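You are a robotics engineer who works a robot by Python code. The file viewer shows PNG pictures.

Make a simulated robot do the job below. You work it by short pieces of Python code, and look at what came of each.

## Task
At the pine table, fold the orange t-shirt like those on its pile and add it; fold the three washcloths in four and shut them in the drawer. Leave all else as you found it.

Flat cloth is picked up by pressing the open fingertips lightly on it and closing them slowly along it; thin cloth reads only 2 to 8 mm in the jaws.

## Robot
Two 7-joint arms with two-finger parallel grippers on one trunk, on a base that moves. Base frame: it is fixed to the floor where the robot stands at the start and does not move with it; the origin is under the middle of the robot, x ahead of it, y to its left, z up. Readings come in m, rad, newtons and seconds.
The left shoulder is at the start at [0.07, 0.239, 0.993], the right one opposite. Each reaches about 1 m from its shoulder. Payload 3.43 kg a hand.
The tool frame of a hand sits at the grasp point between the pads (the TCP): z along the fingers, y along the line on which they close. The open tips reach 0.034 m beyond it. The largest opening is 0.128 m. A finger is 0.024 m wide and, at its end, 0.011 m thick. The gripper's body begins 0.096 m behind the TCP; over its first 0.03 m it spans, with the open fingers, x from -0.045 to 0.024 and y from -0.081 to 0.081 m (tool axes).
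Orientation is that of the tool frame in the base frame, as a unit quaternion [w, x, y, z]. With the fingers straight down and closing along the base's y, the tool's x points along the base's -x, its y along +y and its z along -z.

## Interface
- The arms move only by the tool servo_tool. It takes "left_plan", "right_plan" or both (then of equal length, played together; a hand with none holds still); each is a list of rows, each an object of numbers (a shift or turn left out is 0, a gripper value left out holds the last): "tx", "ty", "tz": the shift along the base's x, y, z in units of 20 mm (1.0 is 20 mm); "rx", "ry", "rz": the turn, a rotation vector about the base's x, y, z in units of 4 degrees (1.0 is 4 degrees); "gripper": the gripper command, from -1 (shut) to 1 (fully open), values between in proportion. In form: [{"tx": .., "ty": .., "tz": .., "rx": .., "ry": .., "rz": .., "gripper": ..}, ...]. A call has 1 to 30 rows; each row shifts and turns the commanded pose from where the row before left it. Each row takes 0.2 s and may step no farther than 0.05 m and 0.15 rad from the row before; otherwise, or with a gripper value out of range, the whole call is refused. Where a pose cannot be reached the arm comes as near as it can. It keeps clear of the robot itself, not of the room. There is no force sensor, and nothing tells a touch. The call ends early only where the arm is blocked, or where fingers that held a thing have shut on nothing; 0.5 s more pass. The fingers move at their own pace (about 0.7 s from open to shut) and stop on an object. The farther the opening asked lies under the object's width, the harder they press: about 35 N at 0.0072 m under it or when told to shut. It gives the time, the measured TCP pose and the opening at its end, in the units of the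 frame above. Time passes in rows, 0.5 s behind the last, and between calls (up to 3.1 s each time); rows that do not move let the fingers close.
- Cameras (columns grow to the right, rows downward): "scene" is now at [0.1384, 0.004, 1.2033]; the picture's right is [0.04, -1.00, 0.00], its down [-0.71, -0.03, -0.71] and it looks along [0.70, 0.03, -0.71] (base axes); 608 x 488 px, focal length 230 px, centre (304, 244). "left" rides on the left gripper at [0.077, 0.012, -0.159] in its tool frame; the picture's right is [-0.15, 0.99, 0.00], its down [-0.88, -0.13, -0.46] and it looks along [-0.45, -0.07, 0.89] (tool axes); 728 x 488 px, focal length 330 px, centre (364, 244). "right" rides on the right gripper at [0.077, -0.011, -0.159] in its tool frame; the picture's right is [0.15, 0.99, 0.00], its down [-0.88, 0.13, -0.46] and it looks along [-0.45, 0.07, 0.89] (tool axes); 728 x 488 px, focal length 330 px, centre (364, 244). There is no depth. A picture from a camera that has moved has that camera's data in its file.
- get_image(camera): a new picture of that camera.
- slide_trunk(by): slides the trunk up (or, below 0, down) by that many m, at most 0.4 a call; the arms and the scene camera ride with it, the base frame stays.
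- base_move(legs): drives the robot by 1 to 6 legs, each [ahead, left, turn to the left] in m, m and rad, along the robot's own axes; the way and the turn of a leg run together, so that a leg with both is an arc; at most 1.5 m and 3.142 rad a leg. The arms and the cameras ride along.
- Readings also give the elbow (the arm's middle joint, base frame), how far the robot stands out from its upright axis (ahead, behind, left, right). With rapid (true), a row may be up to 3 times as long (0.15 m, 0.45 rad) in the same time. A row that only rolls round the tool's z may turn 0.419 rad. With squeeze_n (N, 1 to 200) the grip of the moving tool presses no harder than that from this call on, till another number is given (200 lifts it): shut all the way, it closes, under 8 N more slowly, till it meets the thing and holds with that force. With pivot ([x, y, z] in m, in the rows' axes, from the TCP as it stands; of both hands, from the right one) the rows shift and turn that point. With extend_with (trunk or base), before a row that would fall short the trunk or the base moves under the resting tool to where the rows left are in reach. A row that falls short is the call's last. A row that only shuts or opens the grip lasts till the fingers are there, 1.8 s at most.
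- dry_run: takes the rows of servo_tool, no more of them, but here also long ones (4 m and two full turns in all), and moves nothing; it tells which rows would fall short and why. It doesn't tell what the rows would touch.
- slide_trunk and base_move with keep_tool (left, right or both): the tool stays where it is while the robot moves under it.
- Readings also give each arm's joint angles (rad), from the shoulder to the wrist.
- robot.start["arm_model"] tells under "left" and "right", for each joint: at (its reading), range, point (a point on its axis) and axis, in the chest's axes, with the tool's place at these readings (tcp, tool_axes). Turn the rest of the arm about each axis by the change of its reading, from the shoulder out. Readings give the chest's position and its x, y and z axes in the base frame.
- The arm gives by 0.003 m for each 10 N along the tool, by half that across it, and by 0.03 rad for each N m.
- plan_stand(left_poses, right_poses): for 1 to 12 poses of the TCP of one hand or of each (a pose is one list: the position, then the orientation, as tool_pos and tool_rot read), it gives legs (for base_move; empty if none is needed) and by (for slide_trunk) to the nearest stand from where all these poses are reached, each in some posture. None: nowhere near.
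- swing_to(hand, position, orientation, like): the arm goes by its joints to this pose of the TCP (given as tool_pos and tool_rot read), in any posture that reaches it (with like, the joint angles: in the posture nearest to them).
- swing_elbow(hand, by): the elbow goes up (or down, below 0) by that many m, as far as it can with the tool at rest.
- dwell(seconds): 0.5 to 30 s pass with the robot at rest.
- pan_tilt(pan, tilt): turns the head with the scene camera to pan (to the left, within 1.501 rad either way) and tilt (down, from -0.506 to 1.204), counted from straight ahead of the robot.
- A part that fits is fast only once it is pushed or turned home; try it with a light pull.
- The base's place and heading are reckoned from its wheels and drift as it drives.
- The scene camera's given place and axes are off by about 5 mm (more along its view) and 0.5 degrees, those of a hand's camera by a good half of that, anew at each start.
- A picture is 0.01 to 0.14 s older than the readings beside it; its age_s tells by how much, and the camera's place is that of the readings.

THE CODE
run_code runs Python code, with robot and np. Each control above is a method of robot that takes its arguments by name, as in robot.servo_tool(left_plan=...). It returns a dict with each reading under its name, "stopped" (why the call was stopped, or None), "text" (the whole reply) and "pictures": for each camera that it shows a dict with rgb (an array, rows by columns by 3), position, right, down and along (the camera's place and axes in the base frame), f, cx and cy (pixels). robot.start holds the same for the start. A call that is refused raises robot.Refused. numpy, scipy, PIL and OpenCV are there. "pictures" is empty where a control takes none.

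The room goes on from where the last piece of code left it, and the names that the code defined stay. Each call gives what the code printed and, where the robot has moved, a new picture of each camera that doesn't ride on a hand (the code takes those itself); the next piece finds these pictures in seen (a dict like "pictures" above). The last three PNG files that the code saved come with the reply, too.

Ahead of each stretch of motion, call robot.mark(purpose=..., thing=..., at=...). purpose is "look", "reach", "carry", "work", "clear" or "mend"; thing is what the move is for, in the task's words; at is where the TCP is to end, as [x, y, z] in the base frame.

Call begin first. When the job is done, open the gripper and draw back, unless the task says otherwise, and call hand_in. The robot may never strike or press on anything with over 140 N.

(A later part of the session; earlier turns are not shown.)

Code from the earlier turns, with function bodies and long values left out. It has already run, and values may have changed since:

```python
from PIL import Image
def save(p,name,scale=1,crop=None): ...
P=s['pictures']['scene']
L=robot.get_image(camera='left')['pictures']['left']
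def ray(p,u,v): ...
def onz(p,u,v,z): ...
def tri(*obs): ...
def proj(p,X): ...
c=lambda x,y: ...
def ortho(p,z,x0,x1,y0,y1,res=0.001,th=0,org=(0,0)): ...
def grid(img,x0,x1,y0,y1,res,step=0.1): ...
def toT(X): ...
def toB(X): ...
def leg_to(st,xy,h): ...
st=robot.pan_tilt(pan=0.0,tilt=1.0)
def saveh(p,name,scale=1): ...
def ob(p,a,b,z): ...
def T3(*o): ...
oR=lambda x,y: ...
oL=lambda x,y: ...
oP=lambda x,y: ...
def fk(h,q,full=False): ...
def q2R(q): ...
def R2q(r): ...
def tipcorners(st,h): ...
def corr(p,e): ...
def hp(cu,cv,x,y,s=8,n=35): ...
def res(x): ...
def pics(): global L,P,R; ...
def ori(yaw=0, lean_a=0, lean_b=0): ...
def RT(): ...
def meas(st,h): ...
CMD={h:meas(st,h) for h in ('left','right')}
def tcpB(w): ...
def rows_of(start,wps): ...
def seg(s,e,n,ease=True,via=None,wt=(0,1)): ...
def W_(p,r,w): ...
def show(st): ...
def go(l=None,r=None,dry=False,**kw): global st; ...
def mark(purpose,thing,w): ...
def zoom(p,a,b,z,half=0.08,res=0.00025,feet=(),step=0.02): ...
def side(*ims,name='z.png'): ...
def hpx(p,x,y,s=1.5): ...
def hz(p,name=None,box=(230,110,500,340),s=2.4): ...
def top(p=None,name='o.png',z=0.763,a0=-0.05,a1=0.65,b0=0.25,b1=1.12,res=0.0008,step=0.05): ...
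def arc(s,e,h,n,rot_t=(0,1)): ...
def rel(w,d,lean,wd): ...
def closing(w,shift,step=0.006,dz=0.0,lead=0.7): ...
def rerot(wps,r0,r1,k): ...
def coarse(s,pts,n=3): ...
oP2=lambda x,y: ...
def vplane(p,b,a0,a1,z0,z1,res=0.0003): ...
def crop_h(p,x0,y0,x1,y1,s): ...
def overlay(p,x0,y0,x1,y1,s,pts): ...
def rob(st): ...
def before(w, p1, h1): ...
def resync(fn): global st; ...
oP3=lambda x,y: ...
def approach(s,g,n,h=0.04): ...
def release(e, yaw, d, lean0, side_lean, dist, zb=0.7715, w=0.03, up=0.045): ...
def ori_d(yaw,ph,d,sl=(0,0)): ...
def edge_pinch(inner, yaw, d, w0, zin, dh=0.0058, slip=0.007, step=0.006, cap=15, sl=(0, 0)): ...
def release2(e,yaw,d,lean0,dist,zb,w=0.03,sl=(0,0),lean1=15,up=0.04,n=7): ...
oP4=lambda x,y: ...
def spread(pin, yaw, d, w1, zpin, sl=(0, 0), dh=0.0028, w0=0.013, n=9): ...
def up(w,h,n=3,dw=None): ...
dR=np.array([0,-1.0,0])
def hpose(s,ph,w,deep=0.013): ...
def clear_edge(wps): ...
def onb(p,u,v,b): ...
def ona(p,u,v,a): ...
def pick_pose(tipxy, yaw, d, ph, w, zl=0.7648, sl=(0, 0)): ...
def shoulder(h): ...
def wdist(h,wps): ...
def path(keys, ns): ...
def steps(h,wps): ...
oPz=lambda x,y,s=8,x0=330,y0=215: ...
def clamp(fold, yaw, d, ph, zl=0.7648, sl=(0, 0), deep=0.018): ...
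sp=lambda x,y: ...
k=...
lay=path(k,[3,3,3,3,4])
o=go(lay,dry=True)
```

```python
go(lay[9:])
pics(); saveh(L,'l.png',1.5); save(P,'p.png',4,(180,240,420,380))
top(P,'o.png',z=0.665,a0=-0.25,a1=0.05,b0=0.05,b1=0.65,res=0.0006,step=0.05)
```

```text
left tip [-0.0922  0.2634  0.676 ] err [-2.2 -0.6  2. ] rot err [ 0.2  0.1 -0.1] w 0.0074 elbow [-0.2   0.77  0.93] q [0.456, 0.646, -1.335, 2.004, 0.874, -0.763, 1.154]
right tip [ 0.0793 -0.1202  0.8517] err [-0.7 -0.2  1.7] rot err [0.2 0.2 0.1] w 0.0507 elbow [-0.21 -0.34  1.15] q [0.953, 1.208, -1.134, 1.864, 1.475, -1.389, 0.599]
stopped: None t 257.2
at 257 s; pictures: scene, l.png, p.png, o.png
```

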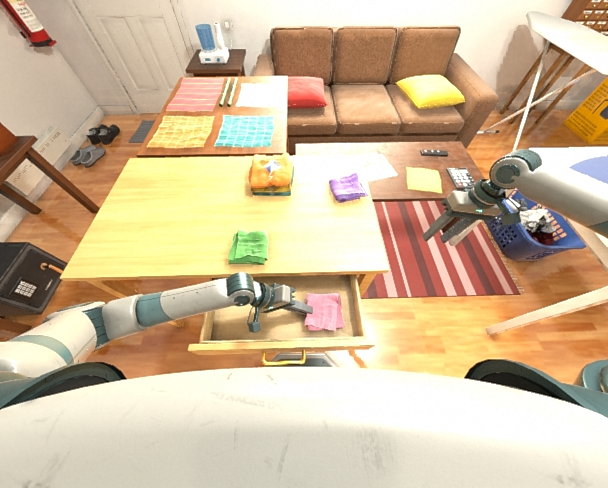

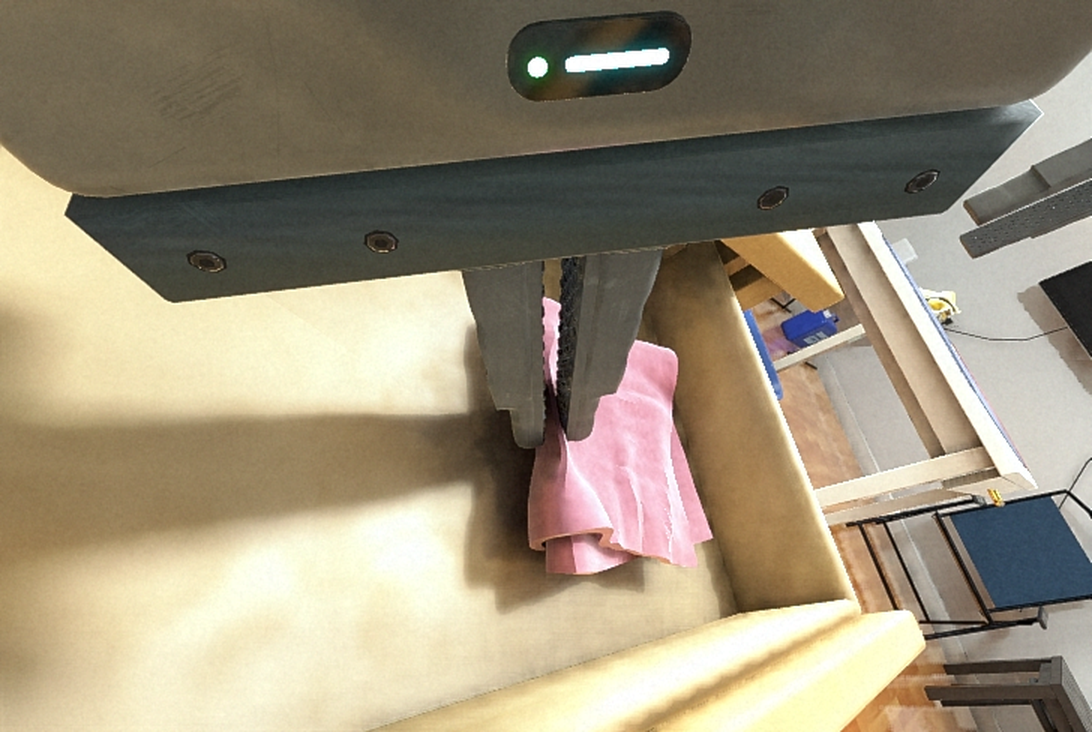

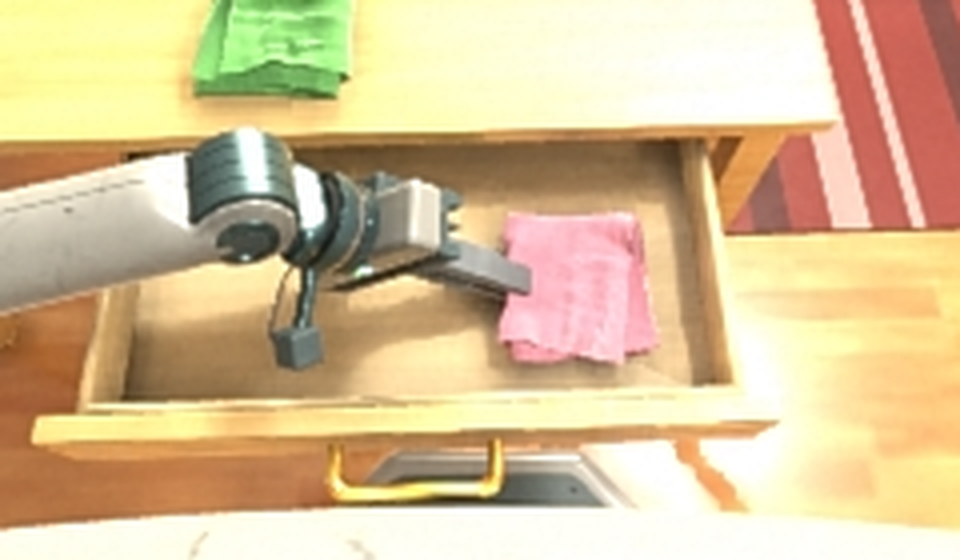

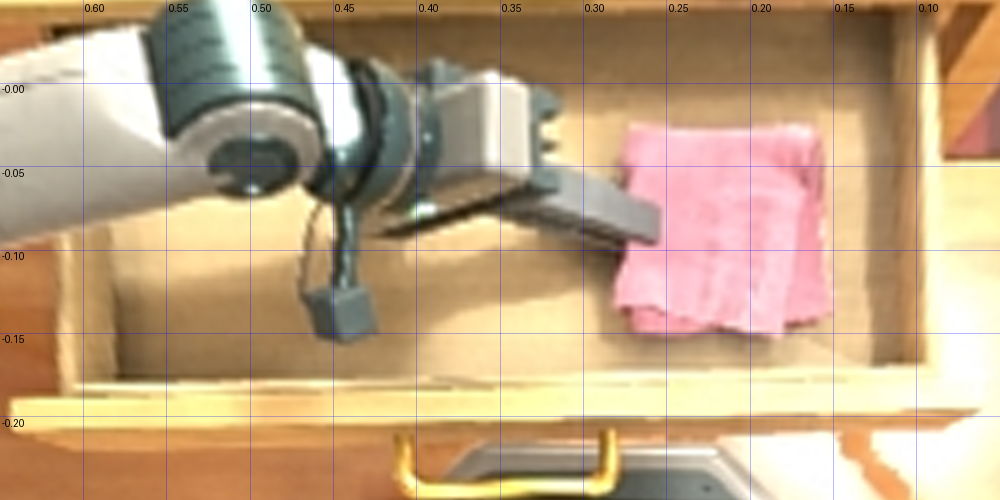

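```python
sp=lambda x,y:(P,180+x/4,240+y/4)
print(T3(hpx(L,710,539),sp(659,343)))
print(T3(hpx(L,696,566),sp(622,362)))
print(T3(hpx(L,676,352),sp(638,212)))
print(T3(hpx(L,546,572),sp(512,360)))
print(T3(hpx(L,529,545),sp(498,338)))
# floor/wall line in hand image on planes b=const
for b in (0.11,0.115,0.12,0.125):
    print(b,onb(*hpx(L,735,608),b),onb(*hpx(L,690,460),b), onb(*hpx(L,828,525),b))
for z in (0.64,0.65,0.66): print(z,toT(onz(*sp(690,370),z)),toT(onz(*hpx(L,735,608),z)))
saveh(L,'l.png',1.5)
Image.open('l.png').crop((440,280,840,660)).resize((1200,1140),Image.LANCZOS).save('l2.png')
```

```text
(array([-0.1397,  0.1526,  0.6739]), array([0.0016, 0.0016]))
(array([-0.154 ,  0.1843,  0.6798]), array([0.0002, 0.0002]))
(array([-0.0364,  0.1615,  0.6902]), array([0.0028, 0.0028]))
(array([-0.1505,  0.2714,  0.6706]), array([0.0005, 0.0005]))
(array([-0.1385,  0.2828,  0.6768]), array([0.0042, 0.0042]))
0.11 [-0.1757  0.11    0.6545] [-0.0877  0.11    0.6527] [-0.1436  0.11    0.7188]
0.115 [-0.1755  0.115   0.6571] [-0.0891  0.115   0.6553] [-0.144   0.115   0.7202]
0.12 [-0.1754  0.12    0.6596] [-0.0904  0.12    0.6579] [-0.1444  0.12    0.7217]
0.125 [-0.1752  0.125   0.6622] [-0.0917  0.125   0.6605] [-0.1447  0.125   0.7232]
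0.64 [-0.152   0.1229  0.64  ] [-0.1766  0.0819  0.64  ]
0.65 [-0.1541  0.125   0.65  ] [-0.176   0.1013  0.65  ]
0.66 [-0.1561  0.127   0.66  ] [-0.1753  0.1207  0.66  ]
at 257 s; pictures: l.png, l2.png
```

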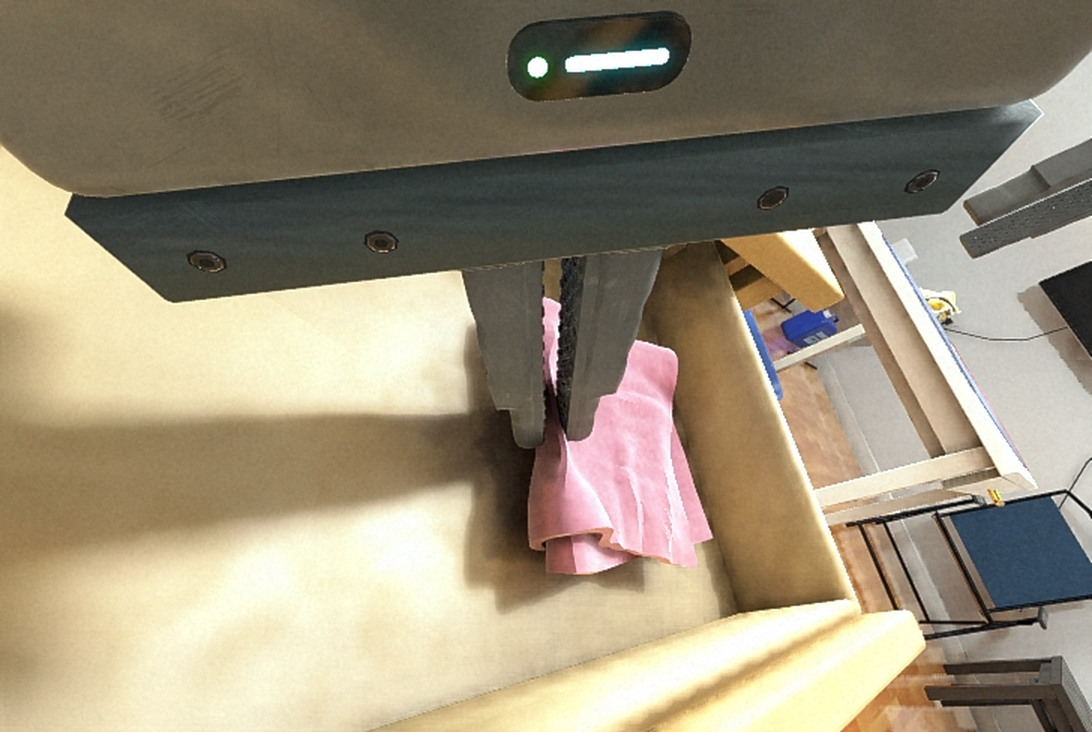

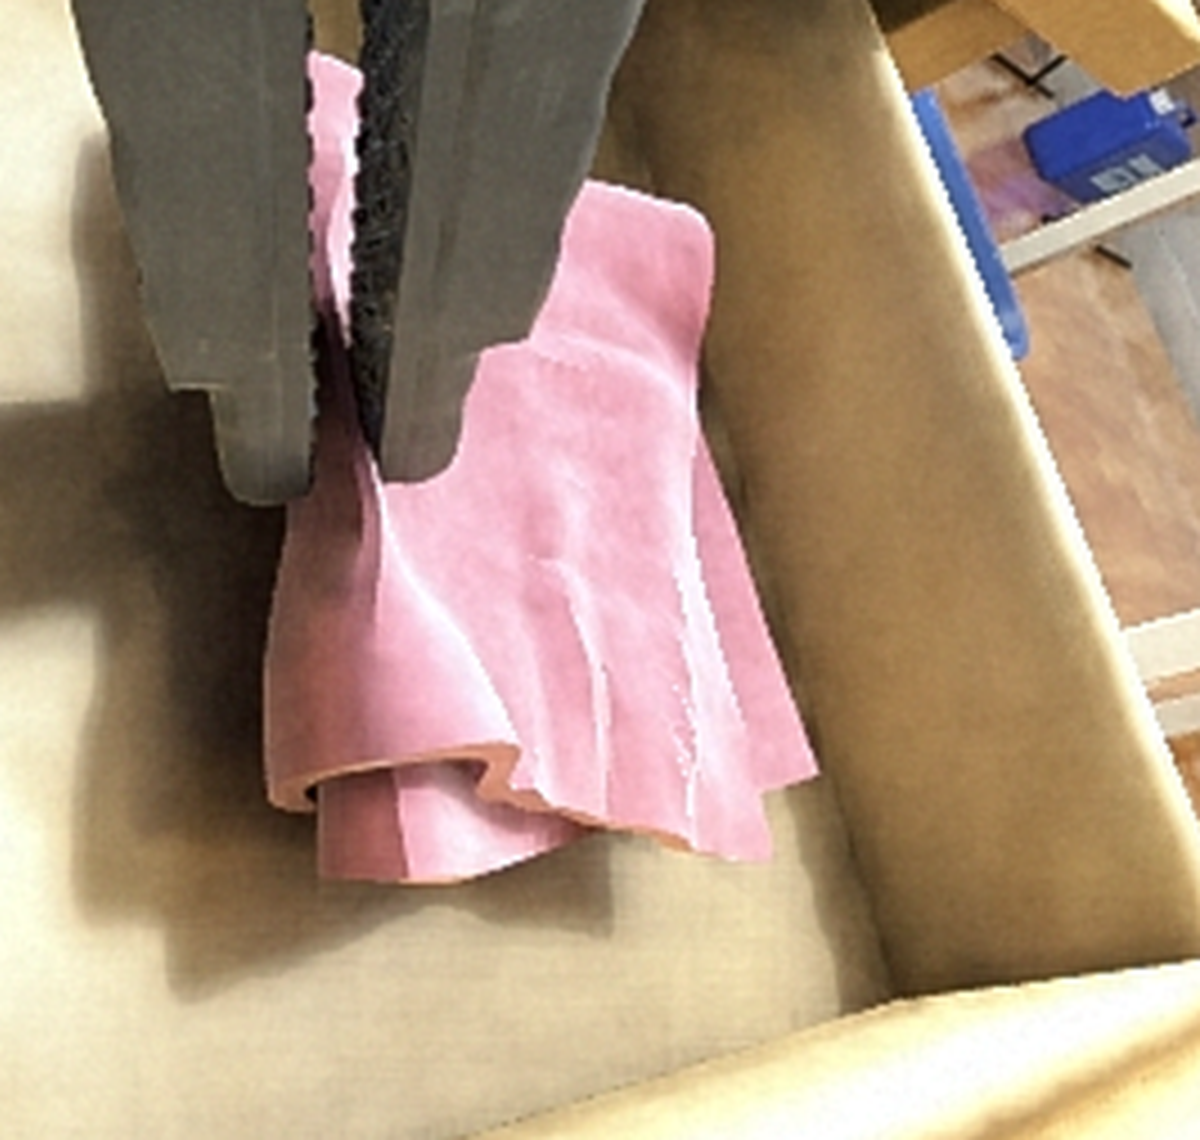

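```python
top(P,'o.png',z=0.775,a0=0.22,a1=0.52,b0=-0.05,b1=0.28,res=0.0004,step=0.025)
e=CMD['left']
def rel(e,d,w=0.026,back=0.035,up=0.02):
    d=np.array(d,float);y=e[1].apply([0,1,0]);y=y*np.sign(y[2])
    e1=(e[0]+y*(w-0.008)/2+[0,0,0.001],e[1],w)
    e2=(e1[0]-d*back+[0,0,up],e[1],w)
    return seg(e,e1,2,ease=False,wt=(0,0.9))+[e1]+seg(e1,e2,3)
r1=rel(e,dR)
fold=np.array([0.37,0.165])
for yaw,sl in ((13,(0,0)),(13,(-10,0)),(20,(-10,0)),(13,(-15,0))):
    d=np.array([np.sin(np.radians(yaw)),-np.cos(np.radians(yaw)),0])
    pre=pick_pose(fold-d[:2]*0.023,yaw,d,42,0.05,0.775,sl)
    cl=clamp(fold,yaw,d,42,sl=sl)
    print(yaw,sl,np.round(wdist('left',[pre]+cl),3))
print(shoulder('left'),shoulder('right'))
```

```text
13 (0, 0) [0.767 0.777 0.78  0.782 0.782 0.782 0.783 0.785 0.786 0.787 0.787 0.787]
13 (-10, 0) [0.731 0.742 0.746 0.748 0.748 0.748 0.75  0.752 0.753 0.754 0.754 0.754]
20 (-10, 0) [0.716 0.728 0.733 0.735 0.735 0.735 0.737 0.739 0.741 0.742 0.742 0.742]
13 (-15, 0) [0.716 0.727 0.731 0.733 0.733 0.734 0.735 0.737 0.739 0.74  0.74  0.74 ]
[-0.3699  0.5309  1.2485] [-0.3689  0.052   1.2477]
at 257 s; pictures: o.png
```

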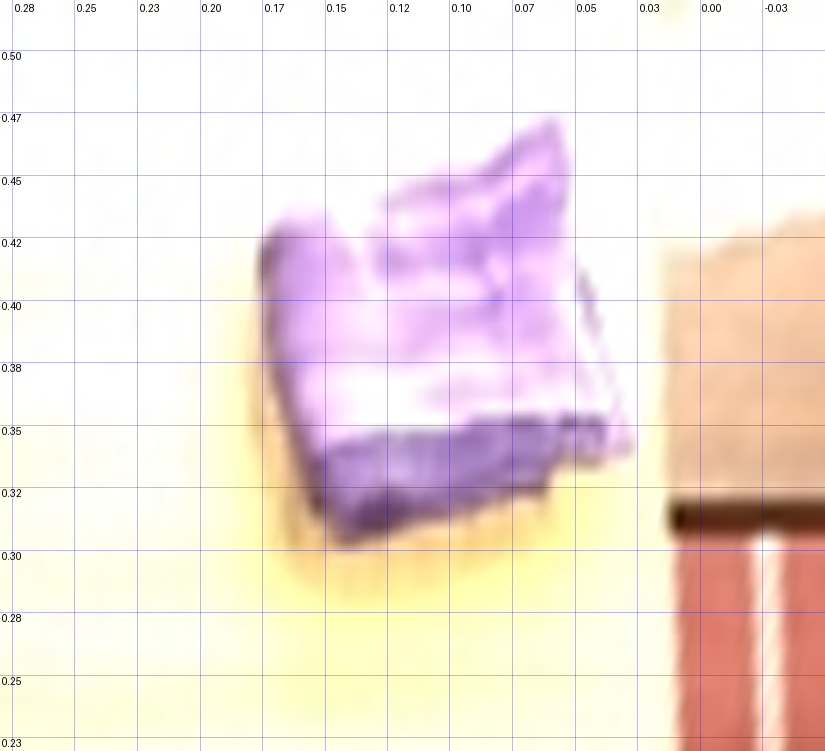

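```python
def body(w):
    pts=[]
    for z in (-0.13,-0.16,-0.20):
        for x in (-0.045,0.024):
            for y in (-0.081,0,0.081): pts.append(w[0]+w[1].apply([x,y,z]))
    return np.array(pts)
def boxd(pts,lo,hi):
    return np.linalg.norm(np.maximum(0,np.maximum(np.array(lo)-pts,pts-np.array(hi))),axis=1).min()
pile=((0.35,0.32,0.7),(0.555,0.49,0.83))
fold=np.array([0.368,0.167])
for yaw,ph,sl in ((13,42,(-10,0)),(13,38,(-10,0)),(15,40,(-8,-2))):
    d=np.array([np.sin(np.radians(yaw)),-np.cos(np.radians(yaw)),0])
    pre=pick_pose(fold-d[:2]*0.023,yaw,d,ph,0.05,0.775,sl)
    cl=clamp(fold,yaw,d,ph,sl=sl)
    print(yaw,ph,sl,np.round(wdist('left',[pre]+cl).max(),3),[round(boxd(body(w),*pile),3) for w in [pre]+cl[:4]],np.round(pre[1].apply([1,0,0]),3),np.round(pre[1].apply([0,1,0]),3),np.round(body(cl[0])[:,2].min(),3))
```

```text
13 42 (-10, 0) 0.751 [np.float64(0.004), np.float64(0.009), np.float64(0.015), np.float64(0.013), np.float64(0.01)] [-0.947 -0.283 -0.153] [-0.101  0.713 -0.694] 0.814
13 38 (-10, 0) 0.753 [np.float64(0.013), np.float64(0.014), np.float64(0.021), np.float64(0.023), np.float64(0.021)] [-0.948 -0.278 -0.156] [-0.116  0.757 -0.643] 0.823
15 40 (-8, -2) 0.754 [np.float64(0.013), np.float64(0.014), np.float64(0.021), np.float64(0.022), np.float64(0.021)] [-0.944 -0.303 -0.132] [-0.151  0.751 -0.642] 0.824
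at 257 s; pictures: none, as the robot has not moved
```

```python
yaw,ph,sl=13,36,(-10,0)
d=np.array([np.sin(np.radians(yaw)),-np.cos(np.radians(yaw)),0])
pre=pick_pose(fold-d[:2]*0.022,yaw,d,ph,0.05,0.777,sl)
r1=rel(CMD['left'],dR,back=0.03,up=0.022)
r2=seg(r1[-1],pre,20,via=[(-0.10,0.33,0.86),(-0.05,0.26,0.90),(0.30,0.18,0.87)],wt=(0.2,0.7))
pl=r1+r2
print(steps('left',pl),np.round(wdist('left',pl),2),min(boxd(body(w),*pile) for w in pl))
print(np.round([w[0] for w in pl],3))
o=go(pl,dry=True)
```

```text
(np.float64(0.046), np.float64(0.021)) [0.48 0.47 0.47 0.47 0.46 0.45 0.44 0.42 0.4  0.39 0.37 0.37 0.37 0.38
 0.4  0.43 0.47 0.51 0.55 0.59 0.63 0.66 0.69 0.71 0.72 0.73] 0.02003692336550438
[[-0.09   0.261  0.678]
 [-0.09   0.258  0.681]
 [-0.09   0.258  0.681]
 [-0.09   0.266  0.688]
 [-0.09   0.279  0.697]
 [-0.09   0.288  0.703]
 [-0.091  0.292  0.721]
 [-0.091  0.296  0.741]
 [-0.089  0.298  0.762]
 [-0.085  0.299  0.783]
 [-0.077  0.298  0.803]
 [-0.064  0.293  0.821]
 [-0.045  0.287  0.837]
 [-0.02   0.277  0.849]
 [ 0.012  0.266  0.858]
 [ 0.049  0.254  0.863]
 [ 0.09   0.24   0.865]
 [ 0.134  0.227  0.863]
 [ 0.178  0.214  0.859]
 [ 0.221  0.202  0.852]
 [ 0.26   0.192  0.843]
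 [ 0.294  0.184  0.833]
 [ 0.322  0.178  0.822]
 [ 0.343  0.173  0.811]
 [ 0.357  0.171  0.801]
 [ 0.366  0.169  0.792]]
every row is in reach
at 257 s; pictures: scene
```

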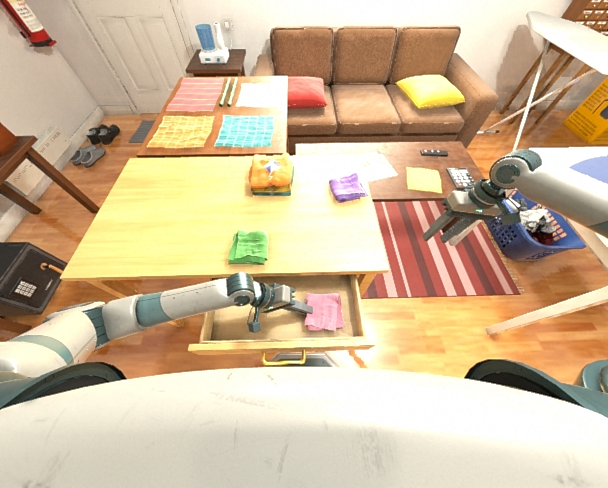

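```python
mark('clear','pink washcloth',r1[-1])
go(r1)
pics(); saveh(L,'l0.png',1.5)
print(st['left_width'])
```

```text
left tip [-0.0924  0.287   0.705 ] err [-2.4 -0.5  1.8] rot err [ 0.3  0.1 -0.1] w 0.0265 elbow [-0.21  0.79  0.95] q [0.475, 0.716, -1.314, 2.093, 0.908, -0.792, 1.168]
right tip [ 0.0794 -0.1201  0.8517] err [-0.6 -0.1  1.7] rot err [0.2 0.2 0.1] w 0.0507 elbow [-0.21 -0.34  1.15] q [0.953, 1.208, -1.134, 1.864, 1.477, -1.389, 0.599]
stopped: None t 258.8
0.0265
at 259 s; pictures: scene, l0.png
```

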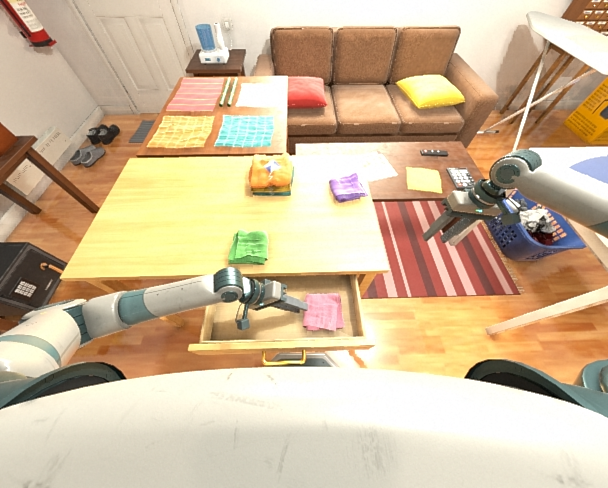

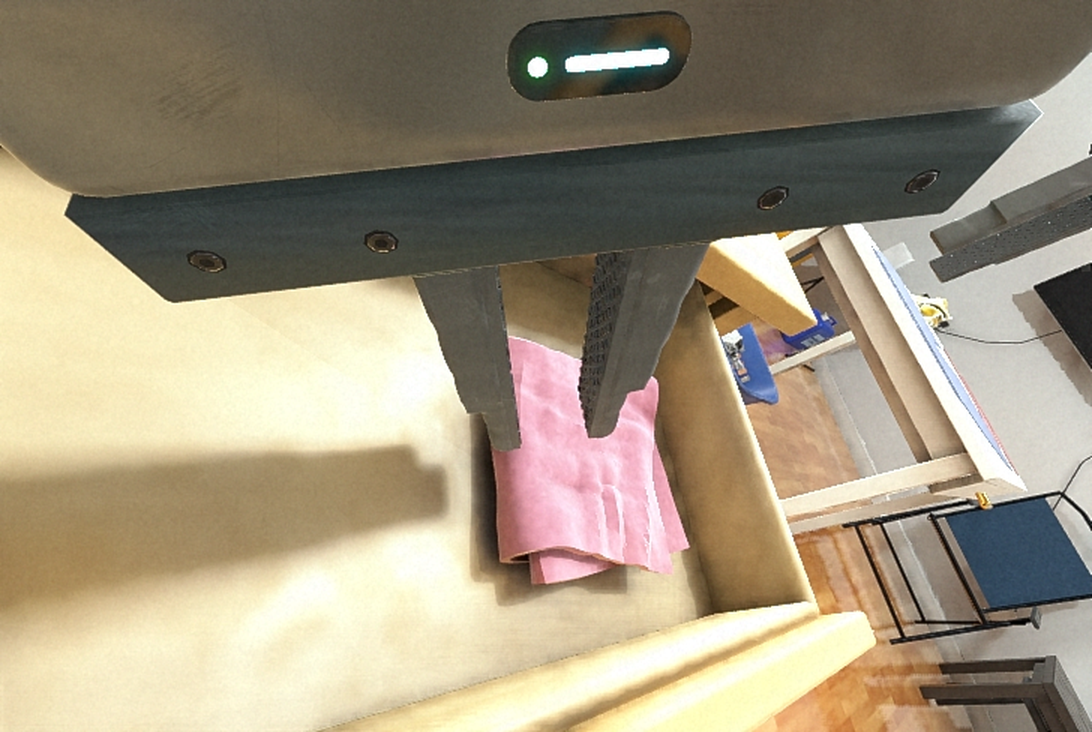

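```python
mark('reach','lilac washcloth',pre)
go(r2)
pics(); saveh(L,'l.png',1.5); 
top(L,'o.png',z=0.772,a0=0.25,a1=0.50,b0=-0.02,b1=0.26,res=0.0003,step=0.02)
```

```text
left tip [0.3649 0.1688 0.7936] err [-1.2 -0.2  1.2] rot err [ 0.1  0.1 -0. ] w 0.0497 elbow [0.01 0.52 1.04] q [1.038, 0.028, -1.086, 0.836, 1.204, -0.895, 0.792]
right tip [ 0.0794 -0.1201  0.8518] err [-0.6 -0.1  1.8] rot err [0.2 0.2 0.2] w 0.0507 elbow [-0.21 -0.34  1.16] q [0.955, 1.211, -1.134, 1.871, 1.475, -1.389, 0.604]
stopped: None t 263.5
at 264 s; pictures: scene, l.png, o.png
```

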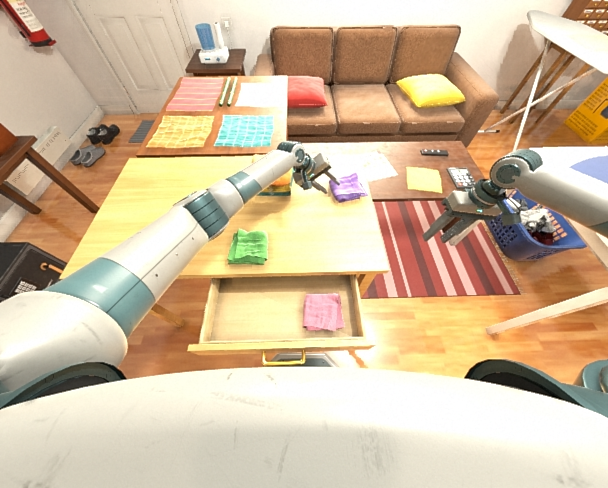

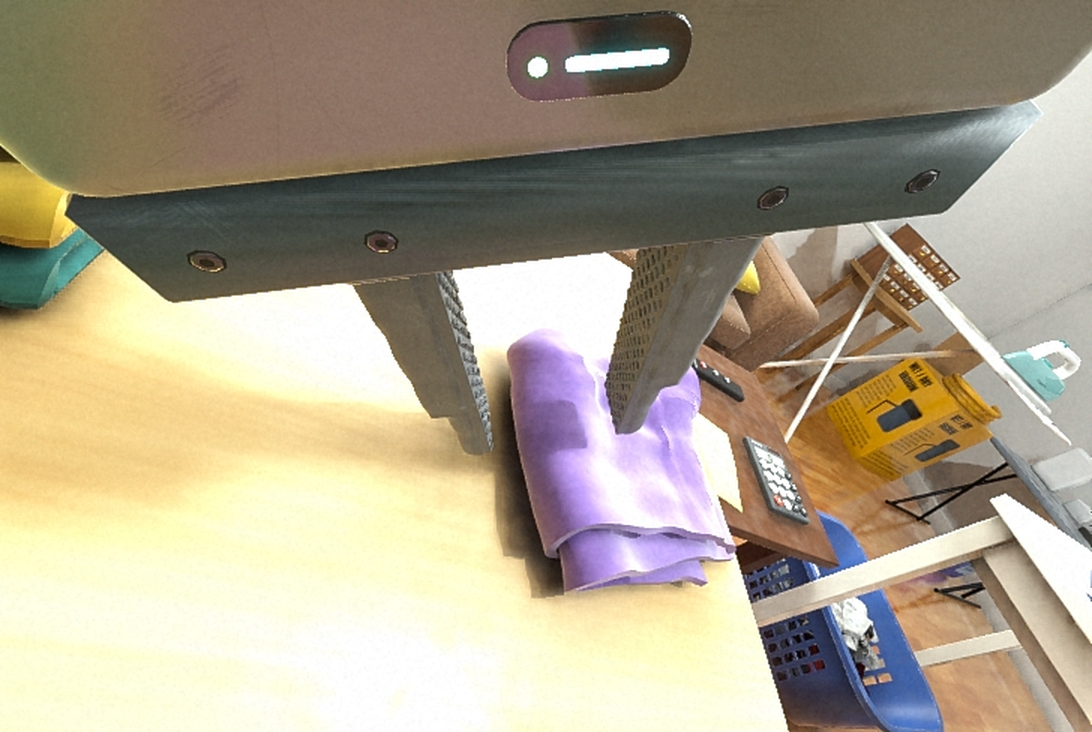

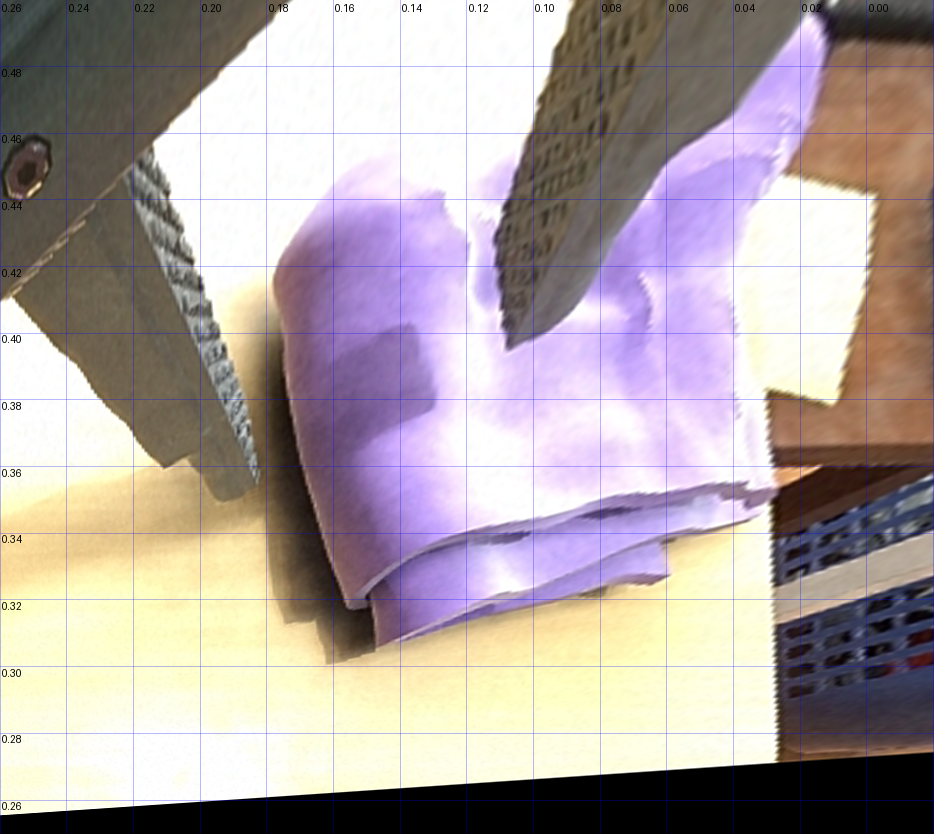

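```python
fold=np.array([0.368,0.168])
cl=clamp(fold,yaw,d,ph,zl=0.7652,sl=sl)
pl=seg(CMD['left'],cl[0],2)+cl[1:]
o=go(pl,dry=True)
if 'every row' in o['text']:
    mark('reach','lilac washcloth',pl[-1])
    go(pl)
    pics(); saveh(L,'l.png',1.5); save(P,'p.png',5,(280,130,400,220))
```

```text
every row is in reach
left tip [0.3714 0.1457 0.7717] err [-1.3 -0.5  3.1] rot err [ 0.1 -0.2 -0.3] w 0.0092 elbow [0.01 0.47 1.05] q [1.045, -0.075, -1.061, 0.639, 1.234, -0.843, 0.668]
right tip [ 0.0789 -0.12    0.8521] err [-1.1 -0.   2.1] rot err [0.2 0.2 0.1] w 0.0507 elbow [-0.21 -0.34  1.16] q [0.953, 1.21, -1.134, 1.869, 1.475, -1.389, 0.604]
stopped: None t 266.0
at 266 s; pictures: scene, l.png, p.png
```

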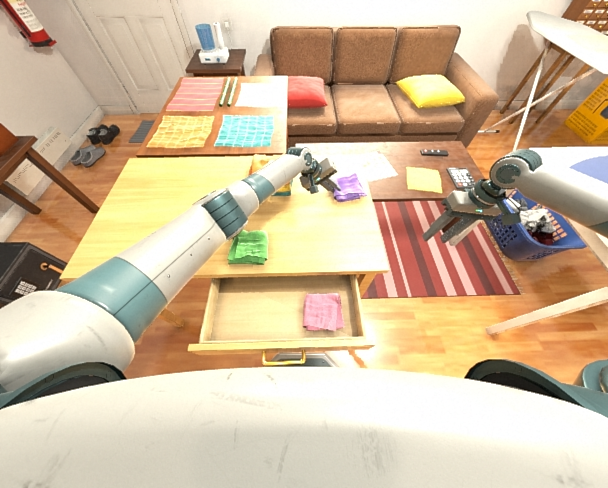

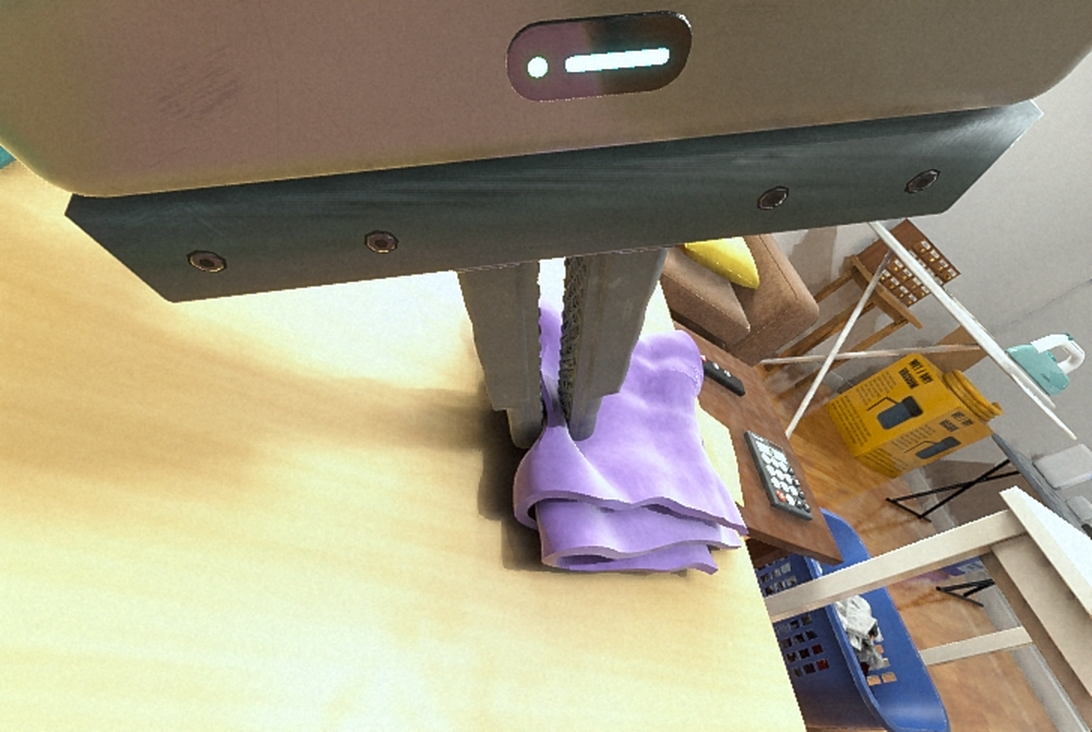

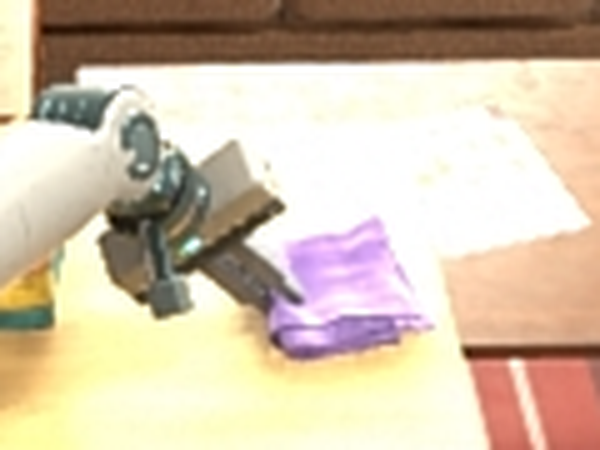

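```python
c0=CMD['left']
k=[(c0[0],(13,-ph*d[0]+sl[0],-ph*d[1]),0),((0.362,0.132,0.84),(12,-16,36),0),((0.31,0.14,0.925),(10,-12,37),0),((0.10,0.23,0.945),(4,-4,39),0),((-0.075,0.297,0.925),(0,0,40),0),((-0.09,0.303,0.87),(0,0,40),0),((-0.09,0.303,0.815),(0,0,40),0)]
pl=path(k,[4,4,6,6,3,4])
print(steps('left',pl),np.round(wdist('left',pl),2),min(boxd(body(w),*pile) for w in pl))
print(np.round([w[0] for w in pl],3))
o=go(pl,dry=True)
```

```text
(np.float64(0.044), np.float64(0.027)) [0.75 0.75 0.74 0.73 0.72 0.71 0.69 0.68 0.66 0.63 0.59 0.55 0.51 0.48
 0.45 0.41 0.38 0.35 0.33 0.32 0.32 0.32 0.33 0.34 0.35 0.36 0.36] 0.027347086718541185
[[ 0.372  0.144  0.776]
 [ 0.37   0.139  0.795]
 [ 0.366  0.134  0.818]
 [ 0.362  0.132  0.84 ]
 [ 0.355  0.133  0.863]
 [ 0.343  0.134  0.889]
 [ 0.328  0.137  0.912]
 [ 0.31   0.14   0.925]
 [ 0.286  0.147  0.931]
 [ 0.253  0.161  0.936]
 [ 0.215  0.178  0.94 ]
 [ 0.175  0.197  0.943]
 [ 0.135  0.215  0.944]
 [ 0.1    0.23   0.945]
 [ 0.066  0.243  0.944]
 [ 0.03   0.257  0.943]
 [-0.005  0.271  0.94 ]
 [-0.037  0.283  0.936]
 [-0.061  0.292  0.931]
 [-0.075  0.297  0.925]
 [-0.082  0.3    0.912]
 [-0.088  0.302  0.89 ]
 [-0.09   0.303  0.87 ]
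 [-0.09   0.303  0.853]
 [-0.09   0.303  0.835]
 [-0.09   0.303  0.821]
 [-0.09   0.303  0.815]]
every row is in reach
at 266 s; pictures: scene
```

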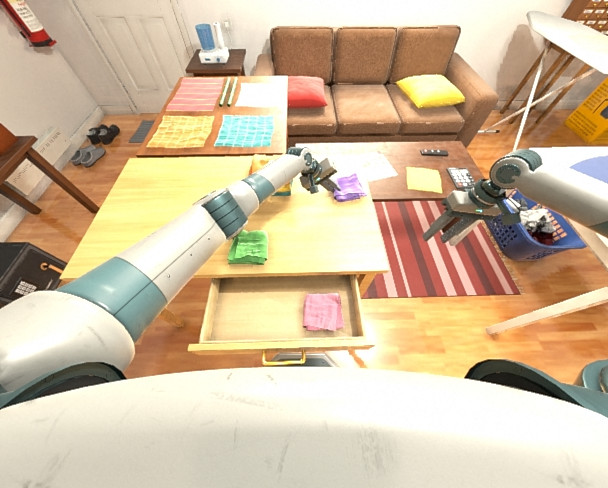

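```python
k=[(c0[0],(13,-ph*d[0]+sl[0],-ph*d[1]),0),((0.362,0.132,0.84),(12,-16,36),0),((0.31,0.135,0.92),(10,-12,37),0),((0.10,0.19,0.932),(4,-2,38),0),((-0.075,0.255,0.915),(0,4,38),0),((-0.09,0.283,0.87),(0,2,39),0),((-0.09,0.301,0.815),(0,0,40),0)]
pl=path(k,[4,4,6,6,3,4])
print(steps('left',pl),np.round(wdist('left',pl),3).min())
o=go(pl,dry=True)
if 'every row' in o['text']:
    mark('carry','lilac washcloth into the drawer',pl[-1])
    go(pl[:12])
    pics(); saveh(L,'l.png',1.5); save(P,'p.png',4,(220,120,420,300))
```

```text
(np.float64(0.041), np.float64(0.032)) 0.341
every row is in reach
left tip [0.1728 0.1673 0.9318] err [-1.7 -0.2  1.2] rot err [0.  0.2 0. ] w 0.0088 elbow [0.   0.63 1.06] q [1.065, 0.29, -1.121, 1.684, 1.248, -1.232, 1.309]
right tip [ 0.0796 -0.1205  0.8515] err [-0.4 -0.5  1.5] rot err [0.2 0.2 0.1] w 0.0507 elbow [-0.21 -0.34  1.16] q [0.953, 1.21, -1.134, 1.868, 1.475, -1.388, 0.6]
stopped: None t 269.0
at 270 s; pictures: scene, l.png, p.png
```

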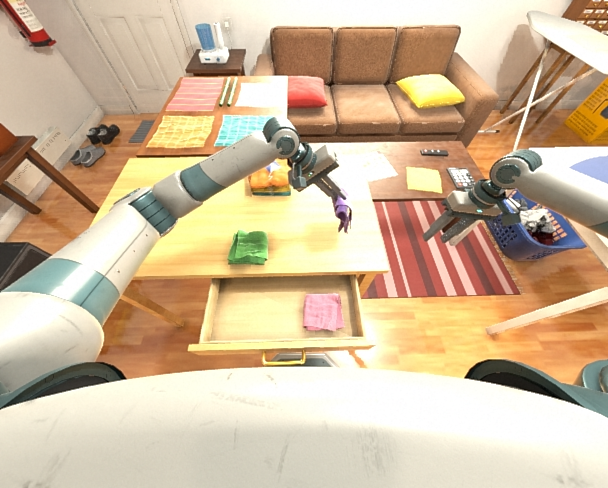

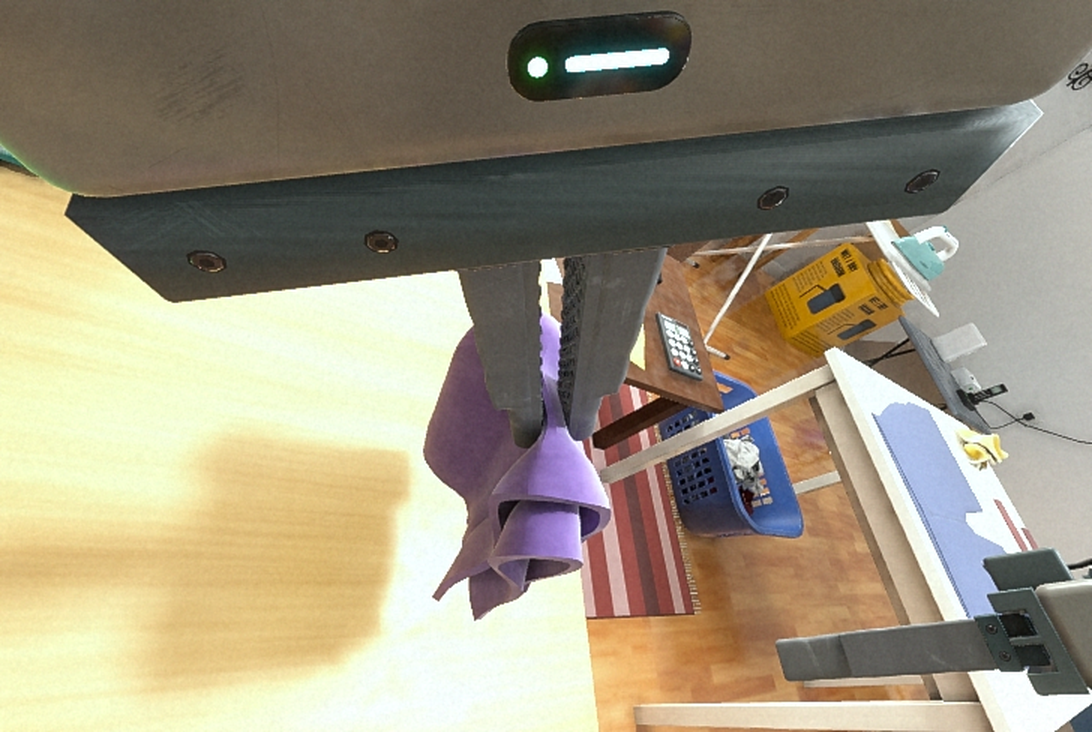

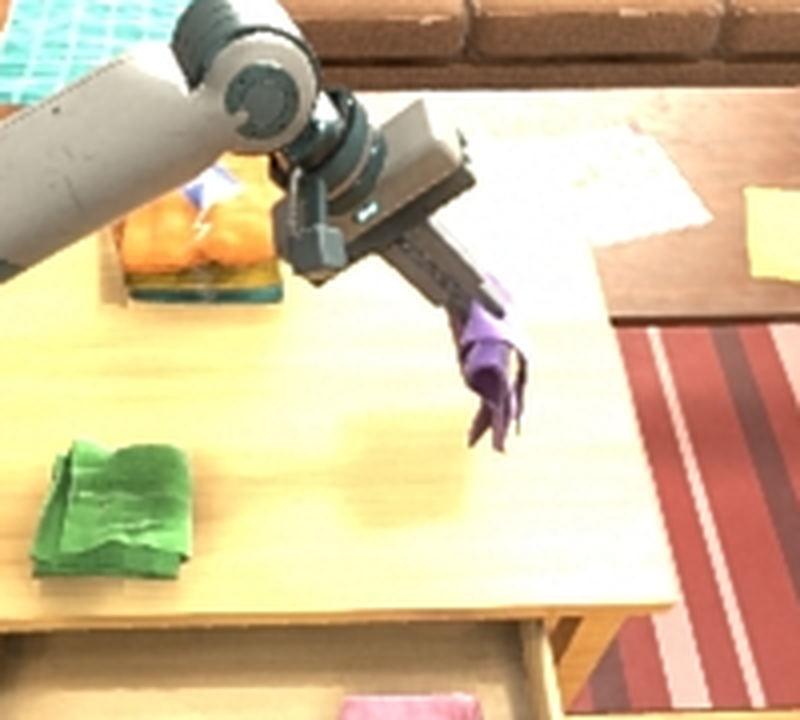

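```python
sp2=lambda x,y:(P,220+x/4,120+y/4)
m=meas(st,'left')[0]
for a_,b_ in (((476,619),(503,450)),((436,600),(471,447))):
    x,e=T3(hpx(L,*a_),sp2(*b_));print(x-m,e)
go(pl[12:])
pics(); saveh(L,'l.png',1.5); save(P,'p.png',4,(180,240,420,380))
```

```text
[-0.0652 -0.0162 -0.084 ] [0.0006 0.0006]
[-0.0583  0.0062 -0.0867] [0.002 0.002]
left tip [-0.0918  0.3011  0.817 ] err [-1.8  0.1  2. ] rot err [ 0.2 -0.1 -0.1] w 0.0087 elbow [-0.17  0.8   0.98] q [0.609, 0.745, -1.225, 2.374, 0.942, -1.089, 1.401]
right tip [ 0.0794 -0.1201  0.8518] err [-0.6 -0.1  1.8] rot err [0.2 0.2 0.1] w 0.0507 elbow [-0.21 -0.34  1.16] q [0.955, 1.21, -1.134, 1.864, 1.477, -1.389, 0.599]
stopped: None t 273.9
at 274 s; pictures: scene, l.png, p.png
```

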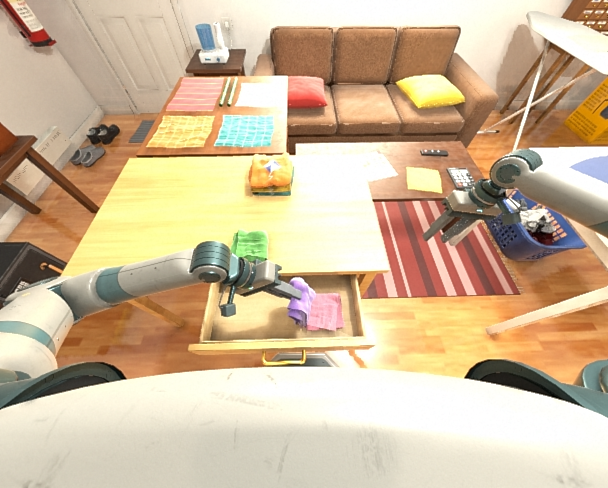

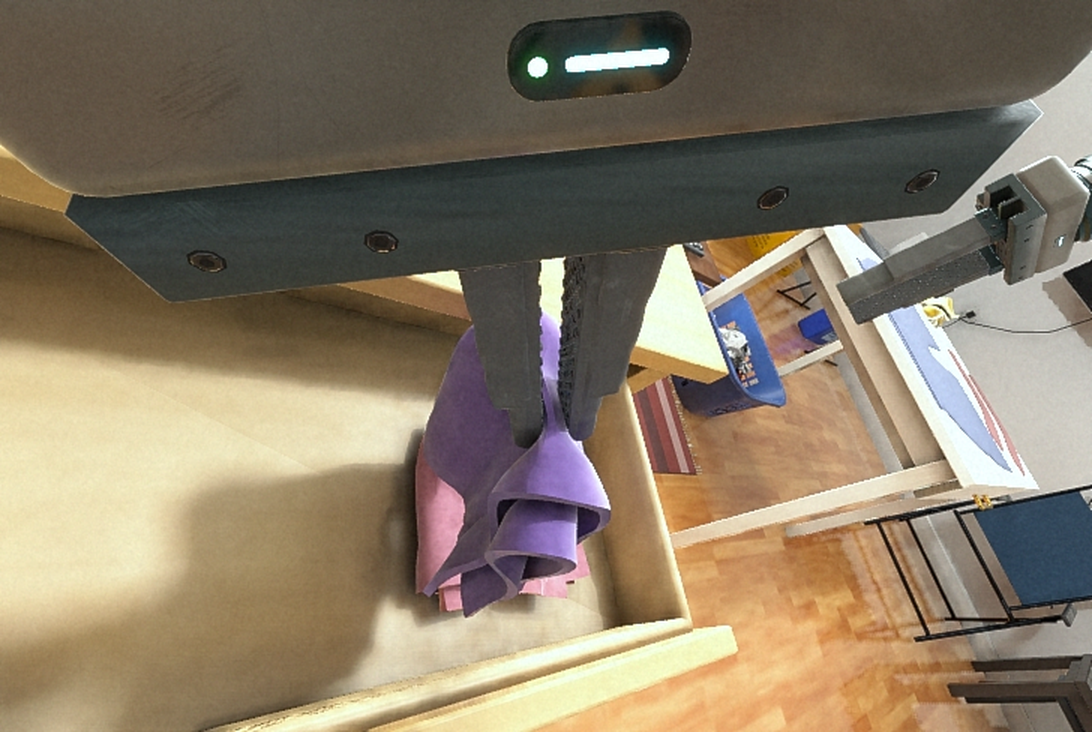

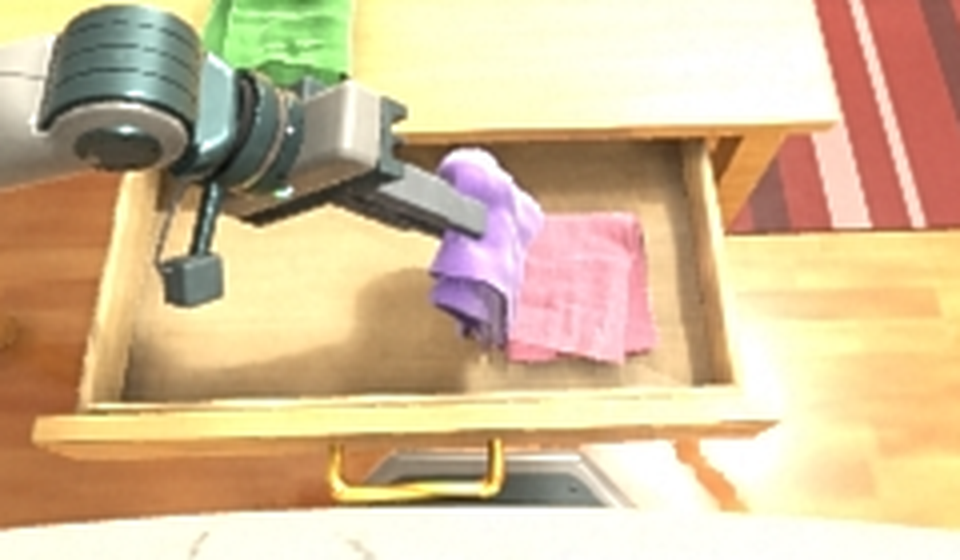

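```python
k=[((-0.09,0.301,0.815),(0,0,40),0),((-0.088,0.303,0.772),(0,0,41),0),((-0.087,0.325,0.750),(0,0,42),0),((-0.087,0.355,0.732),(0,0,42),0),((-0.087,0.383,0.705),(0,0,42),0),((-0.087,0.402,0.675),(0,0,42),0)]
lay=path(k,[3,3,3,3,4])
wall=((-0.2,0.588,0.6),(0.1,0.61,0.722))
print(min(boxd(body(w),*wall) for w in lay),np.round(wdist('left',lay),2))
o=go(lay,dry=True)
if 'every row' in o['text']:
    go(lay[:9])
    pics(); saveh(L,'l.png',1.5); save(P,'p.png',4,(180,240,420,380))
```

```text
0.025783108615375538 [0.37 0.38 0.39 0.4  0.41 0.41 0.41 0.42 0.42 0.43 0.44 0.44 0.45 0.46
 0.47 0.47]
every row is in reach
left tip [-0.0884  0.3545  0.7327] err [-1.4 -0.5  0.7] rot err [0.3 0.  0.2] w 0.0087 elbow [-0.22  0.84  0.99] q [0.508, 0.88, -1.288, 2.185, 1.016, -0.792, 1.115]
right tip [ 0.0794 -0.1199  0.8519] err [-0.6  0.1  1.9] rot err [0.2 0.2 0.1] w 0.0507 elbow [-0.21 -0.34  1.16] q [0.953, 1.208, -1.134, 1.864, 1.477, -1.389, 0.599]
stopped: None t 277.2
at 277 s; pictures: scene, l.png, p.png
```

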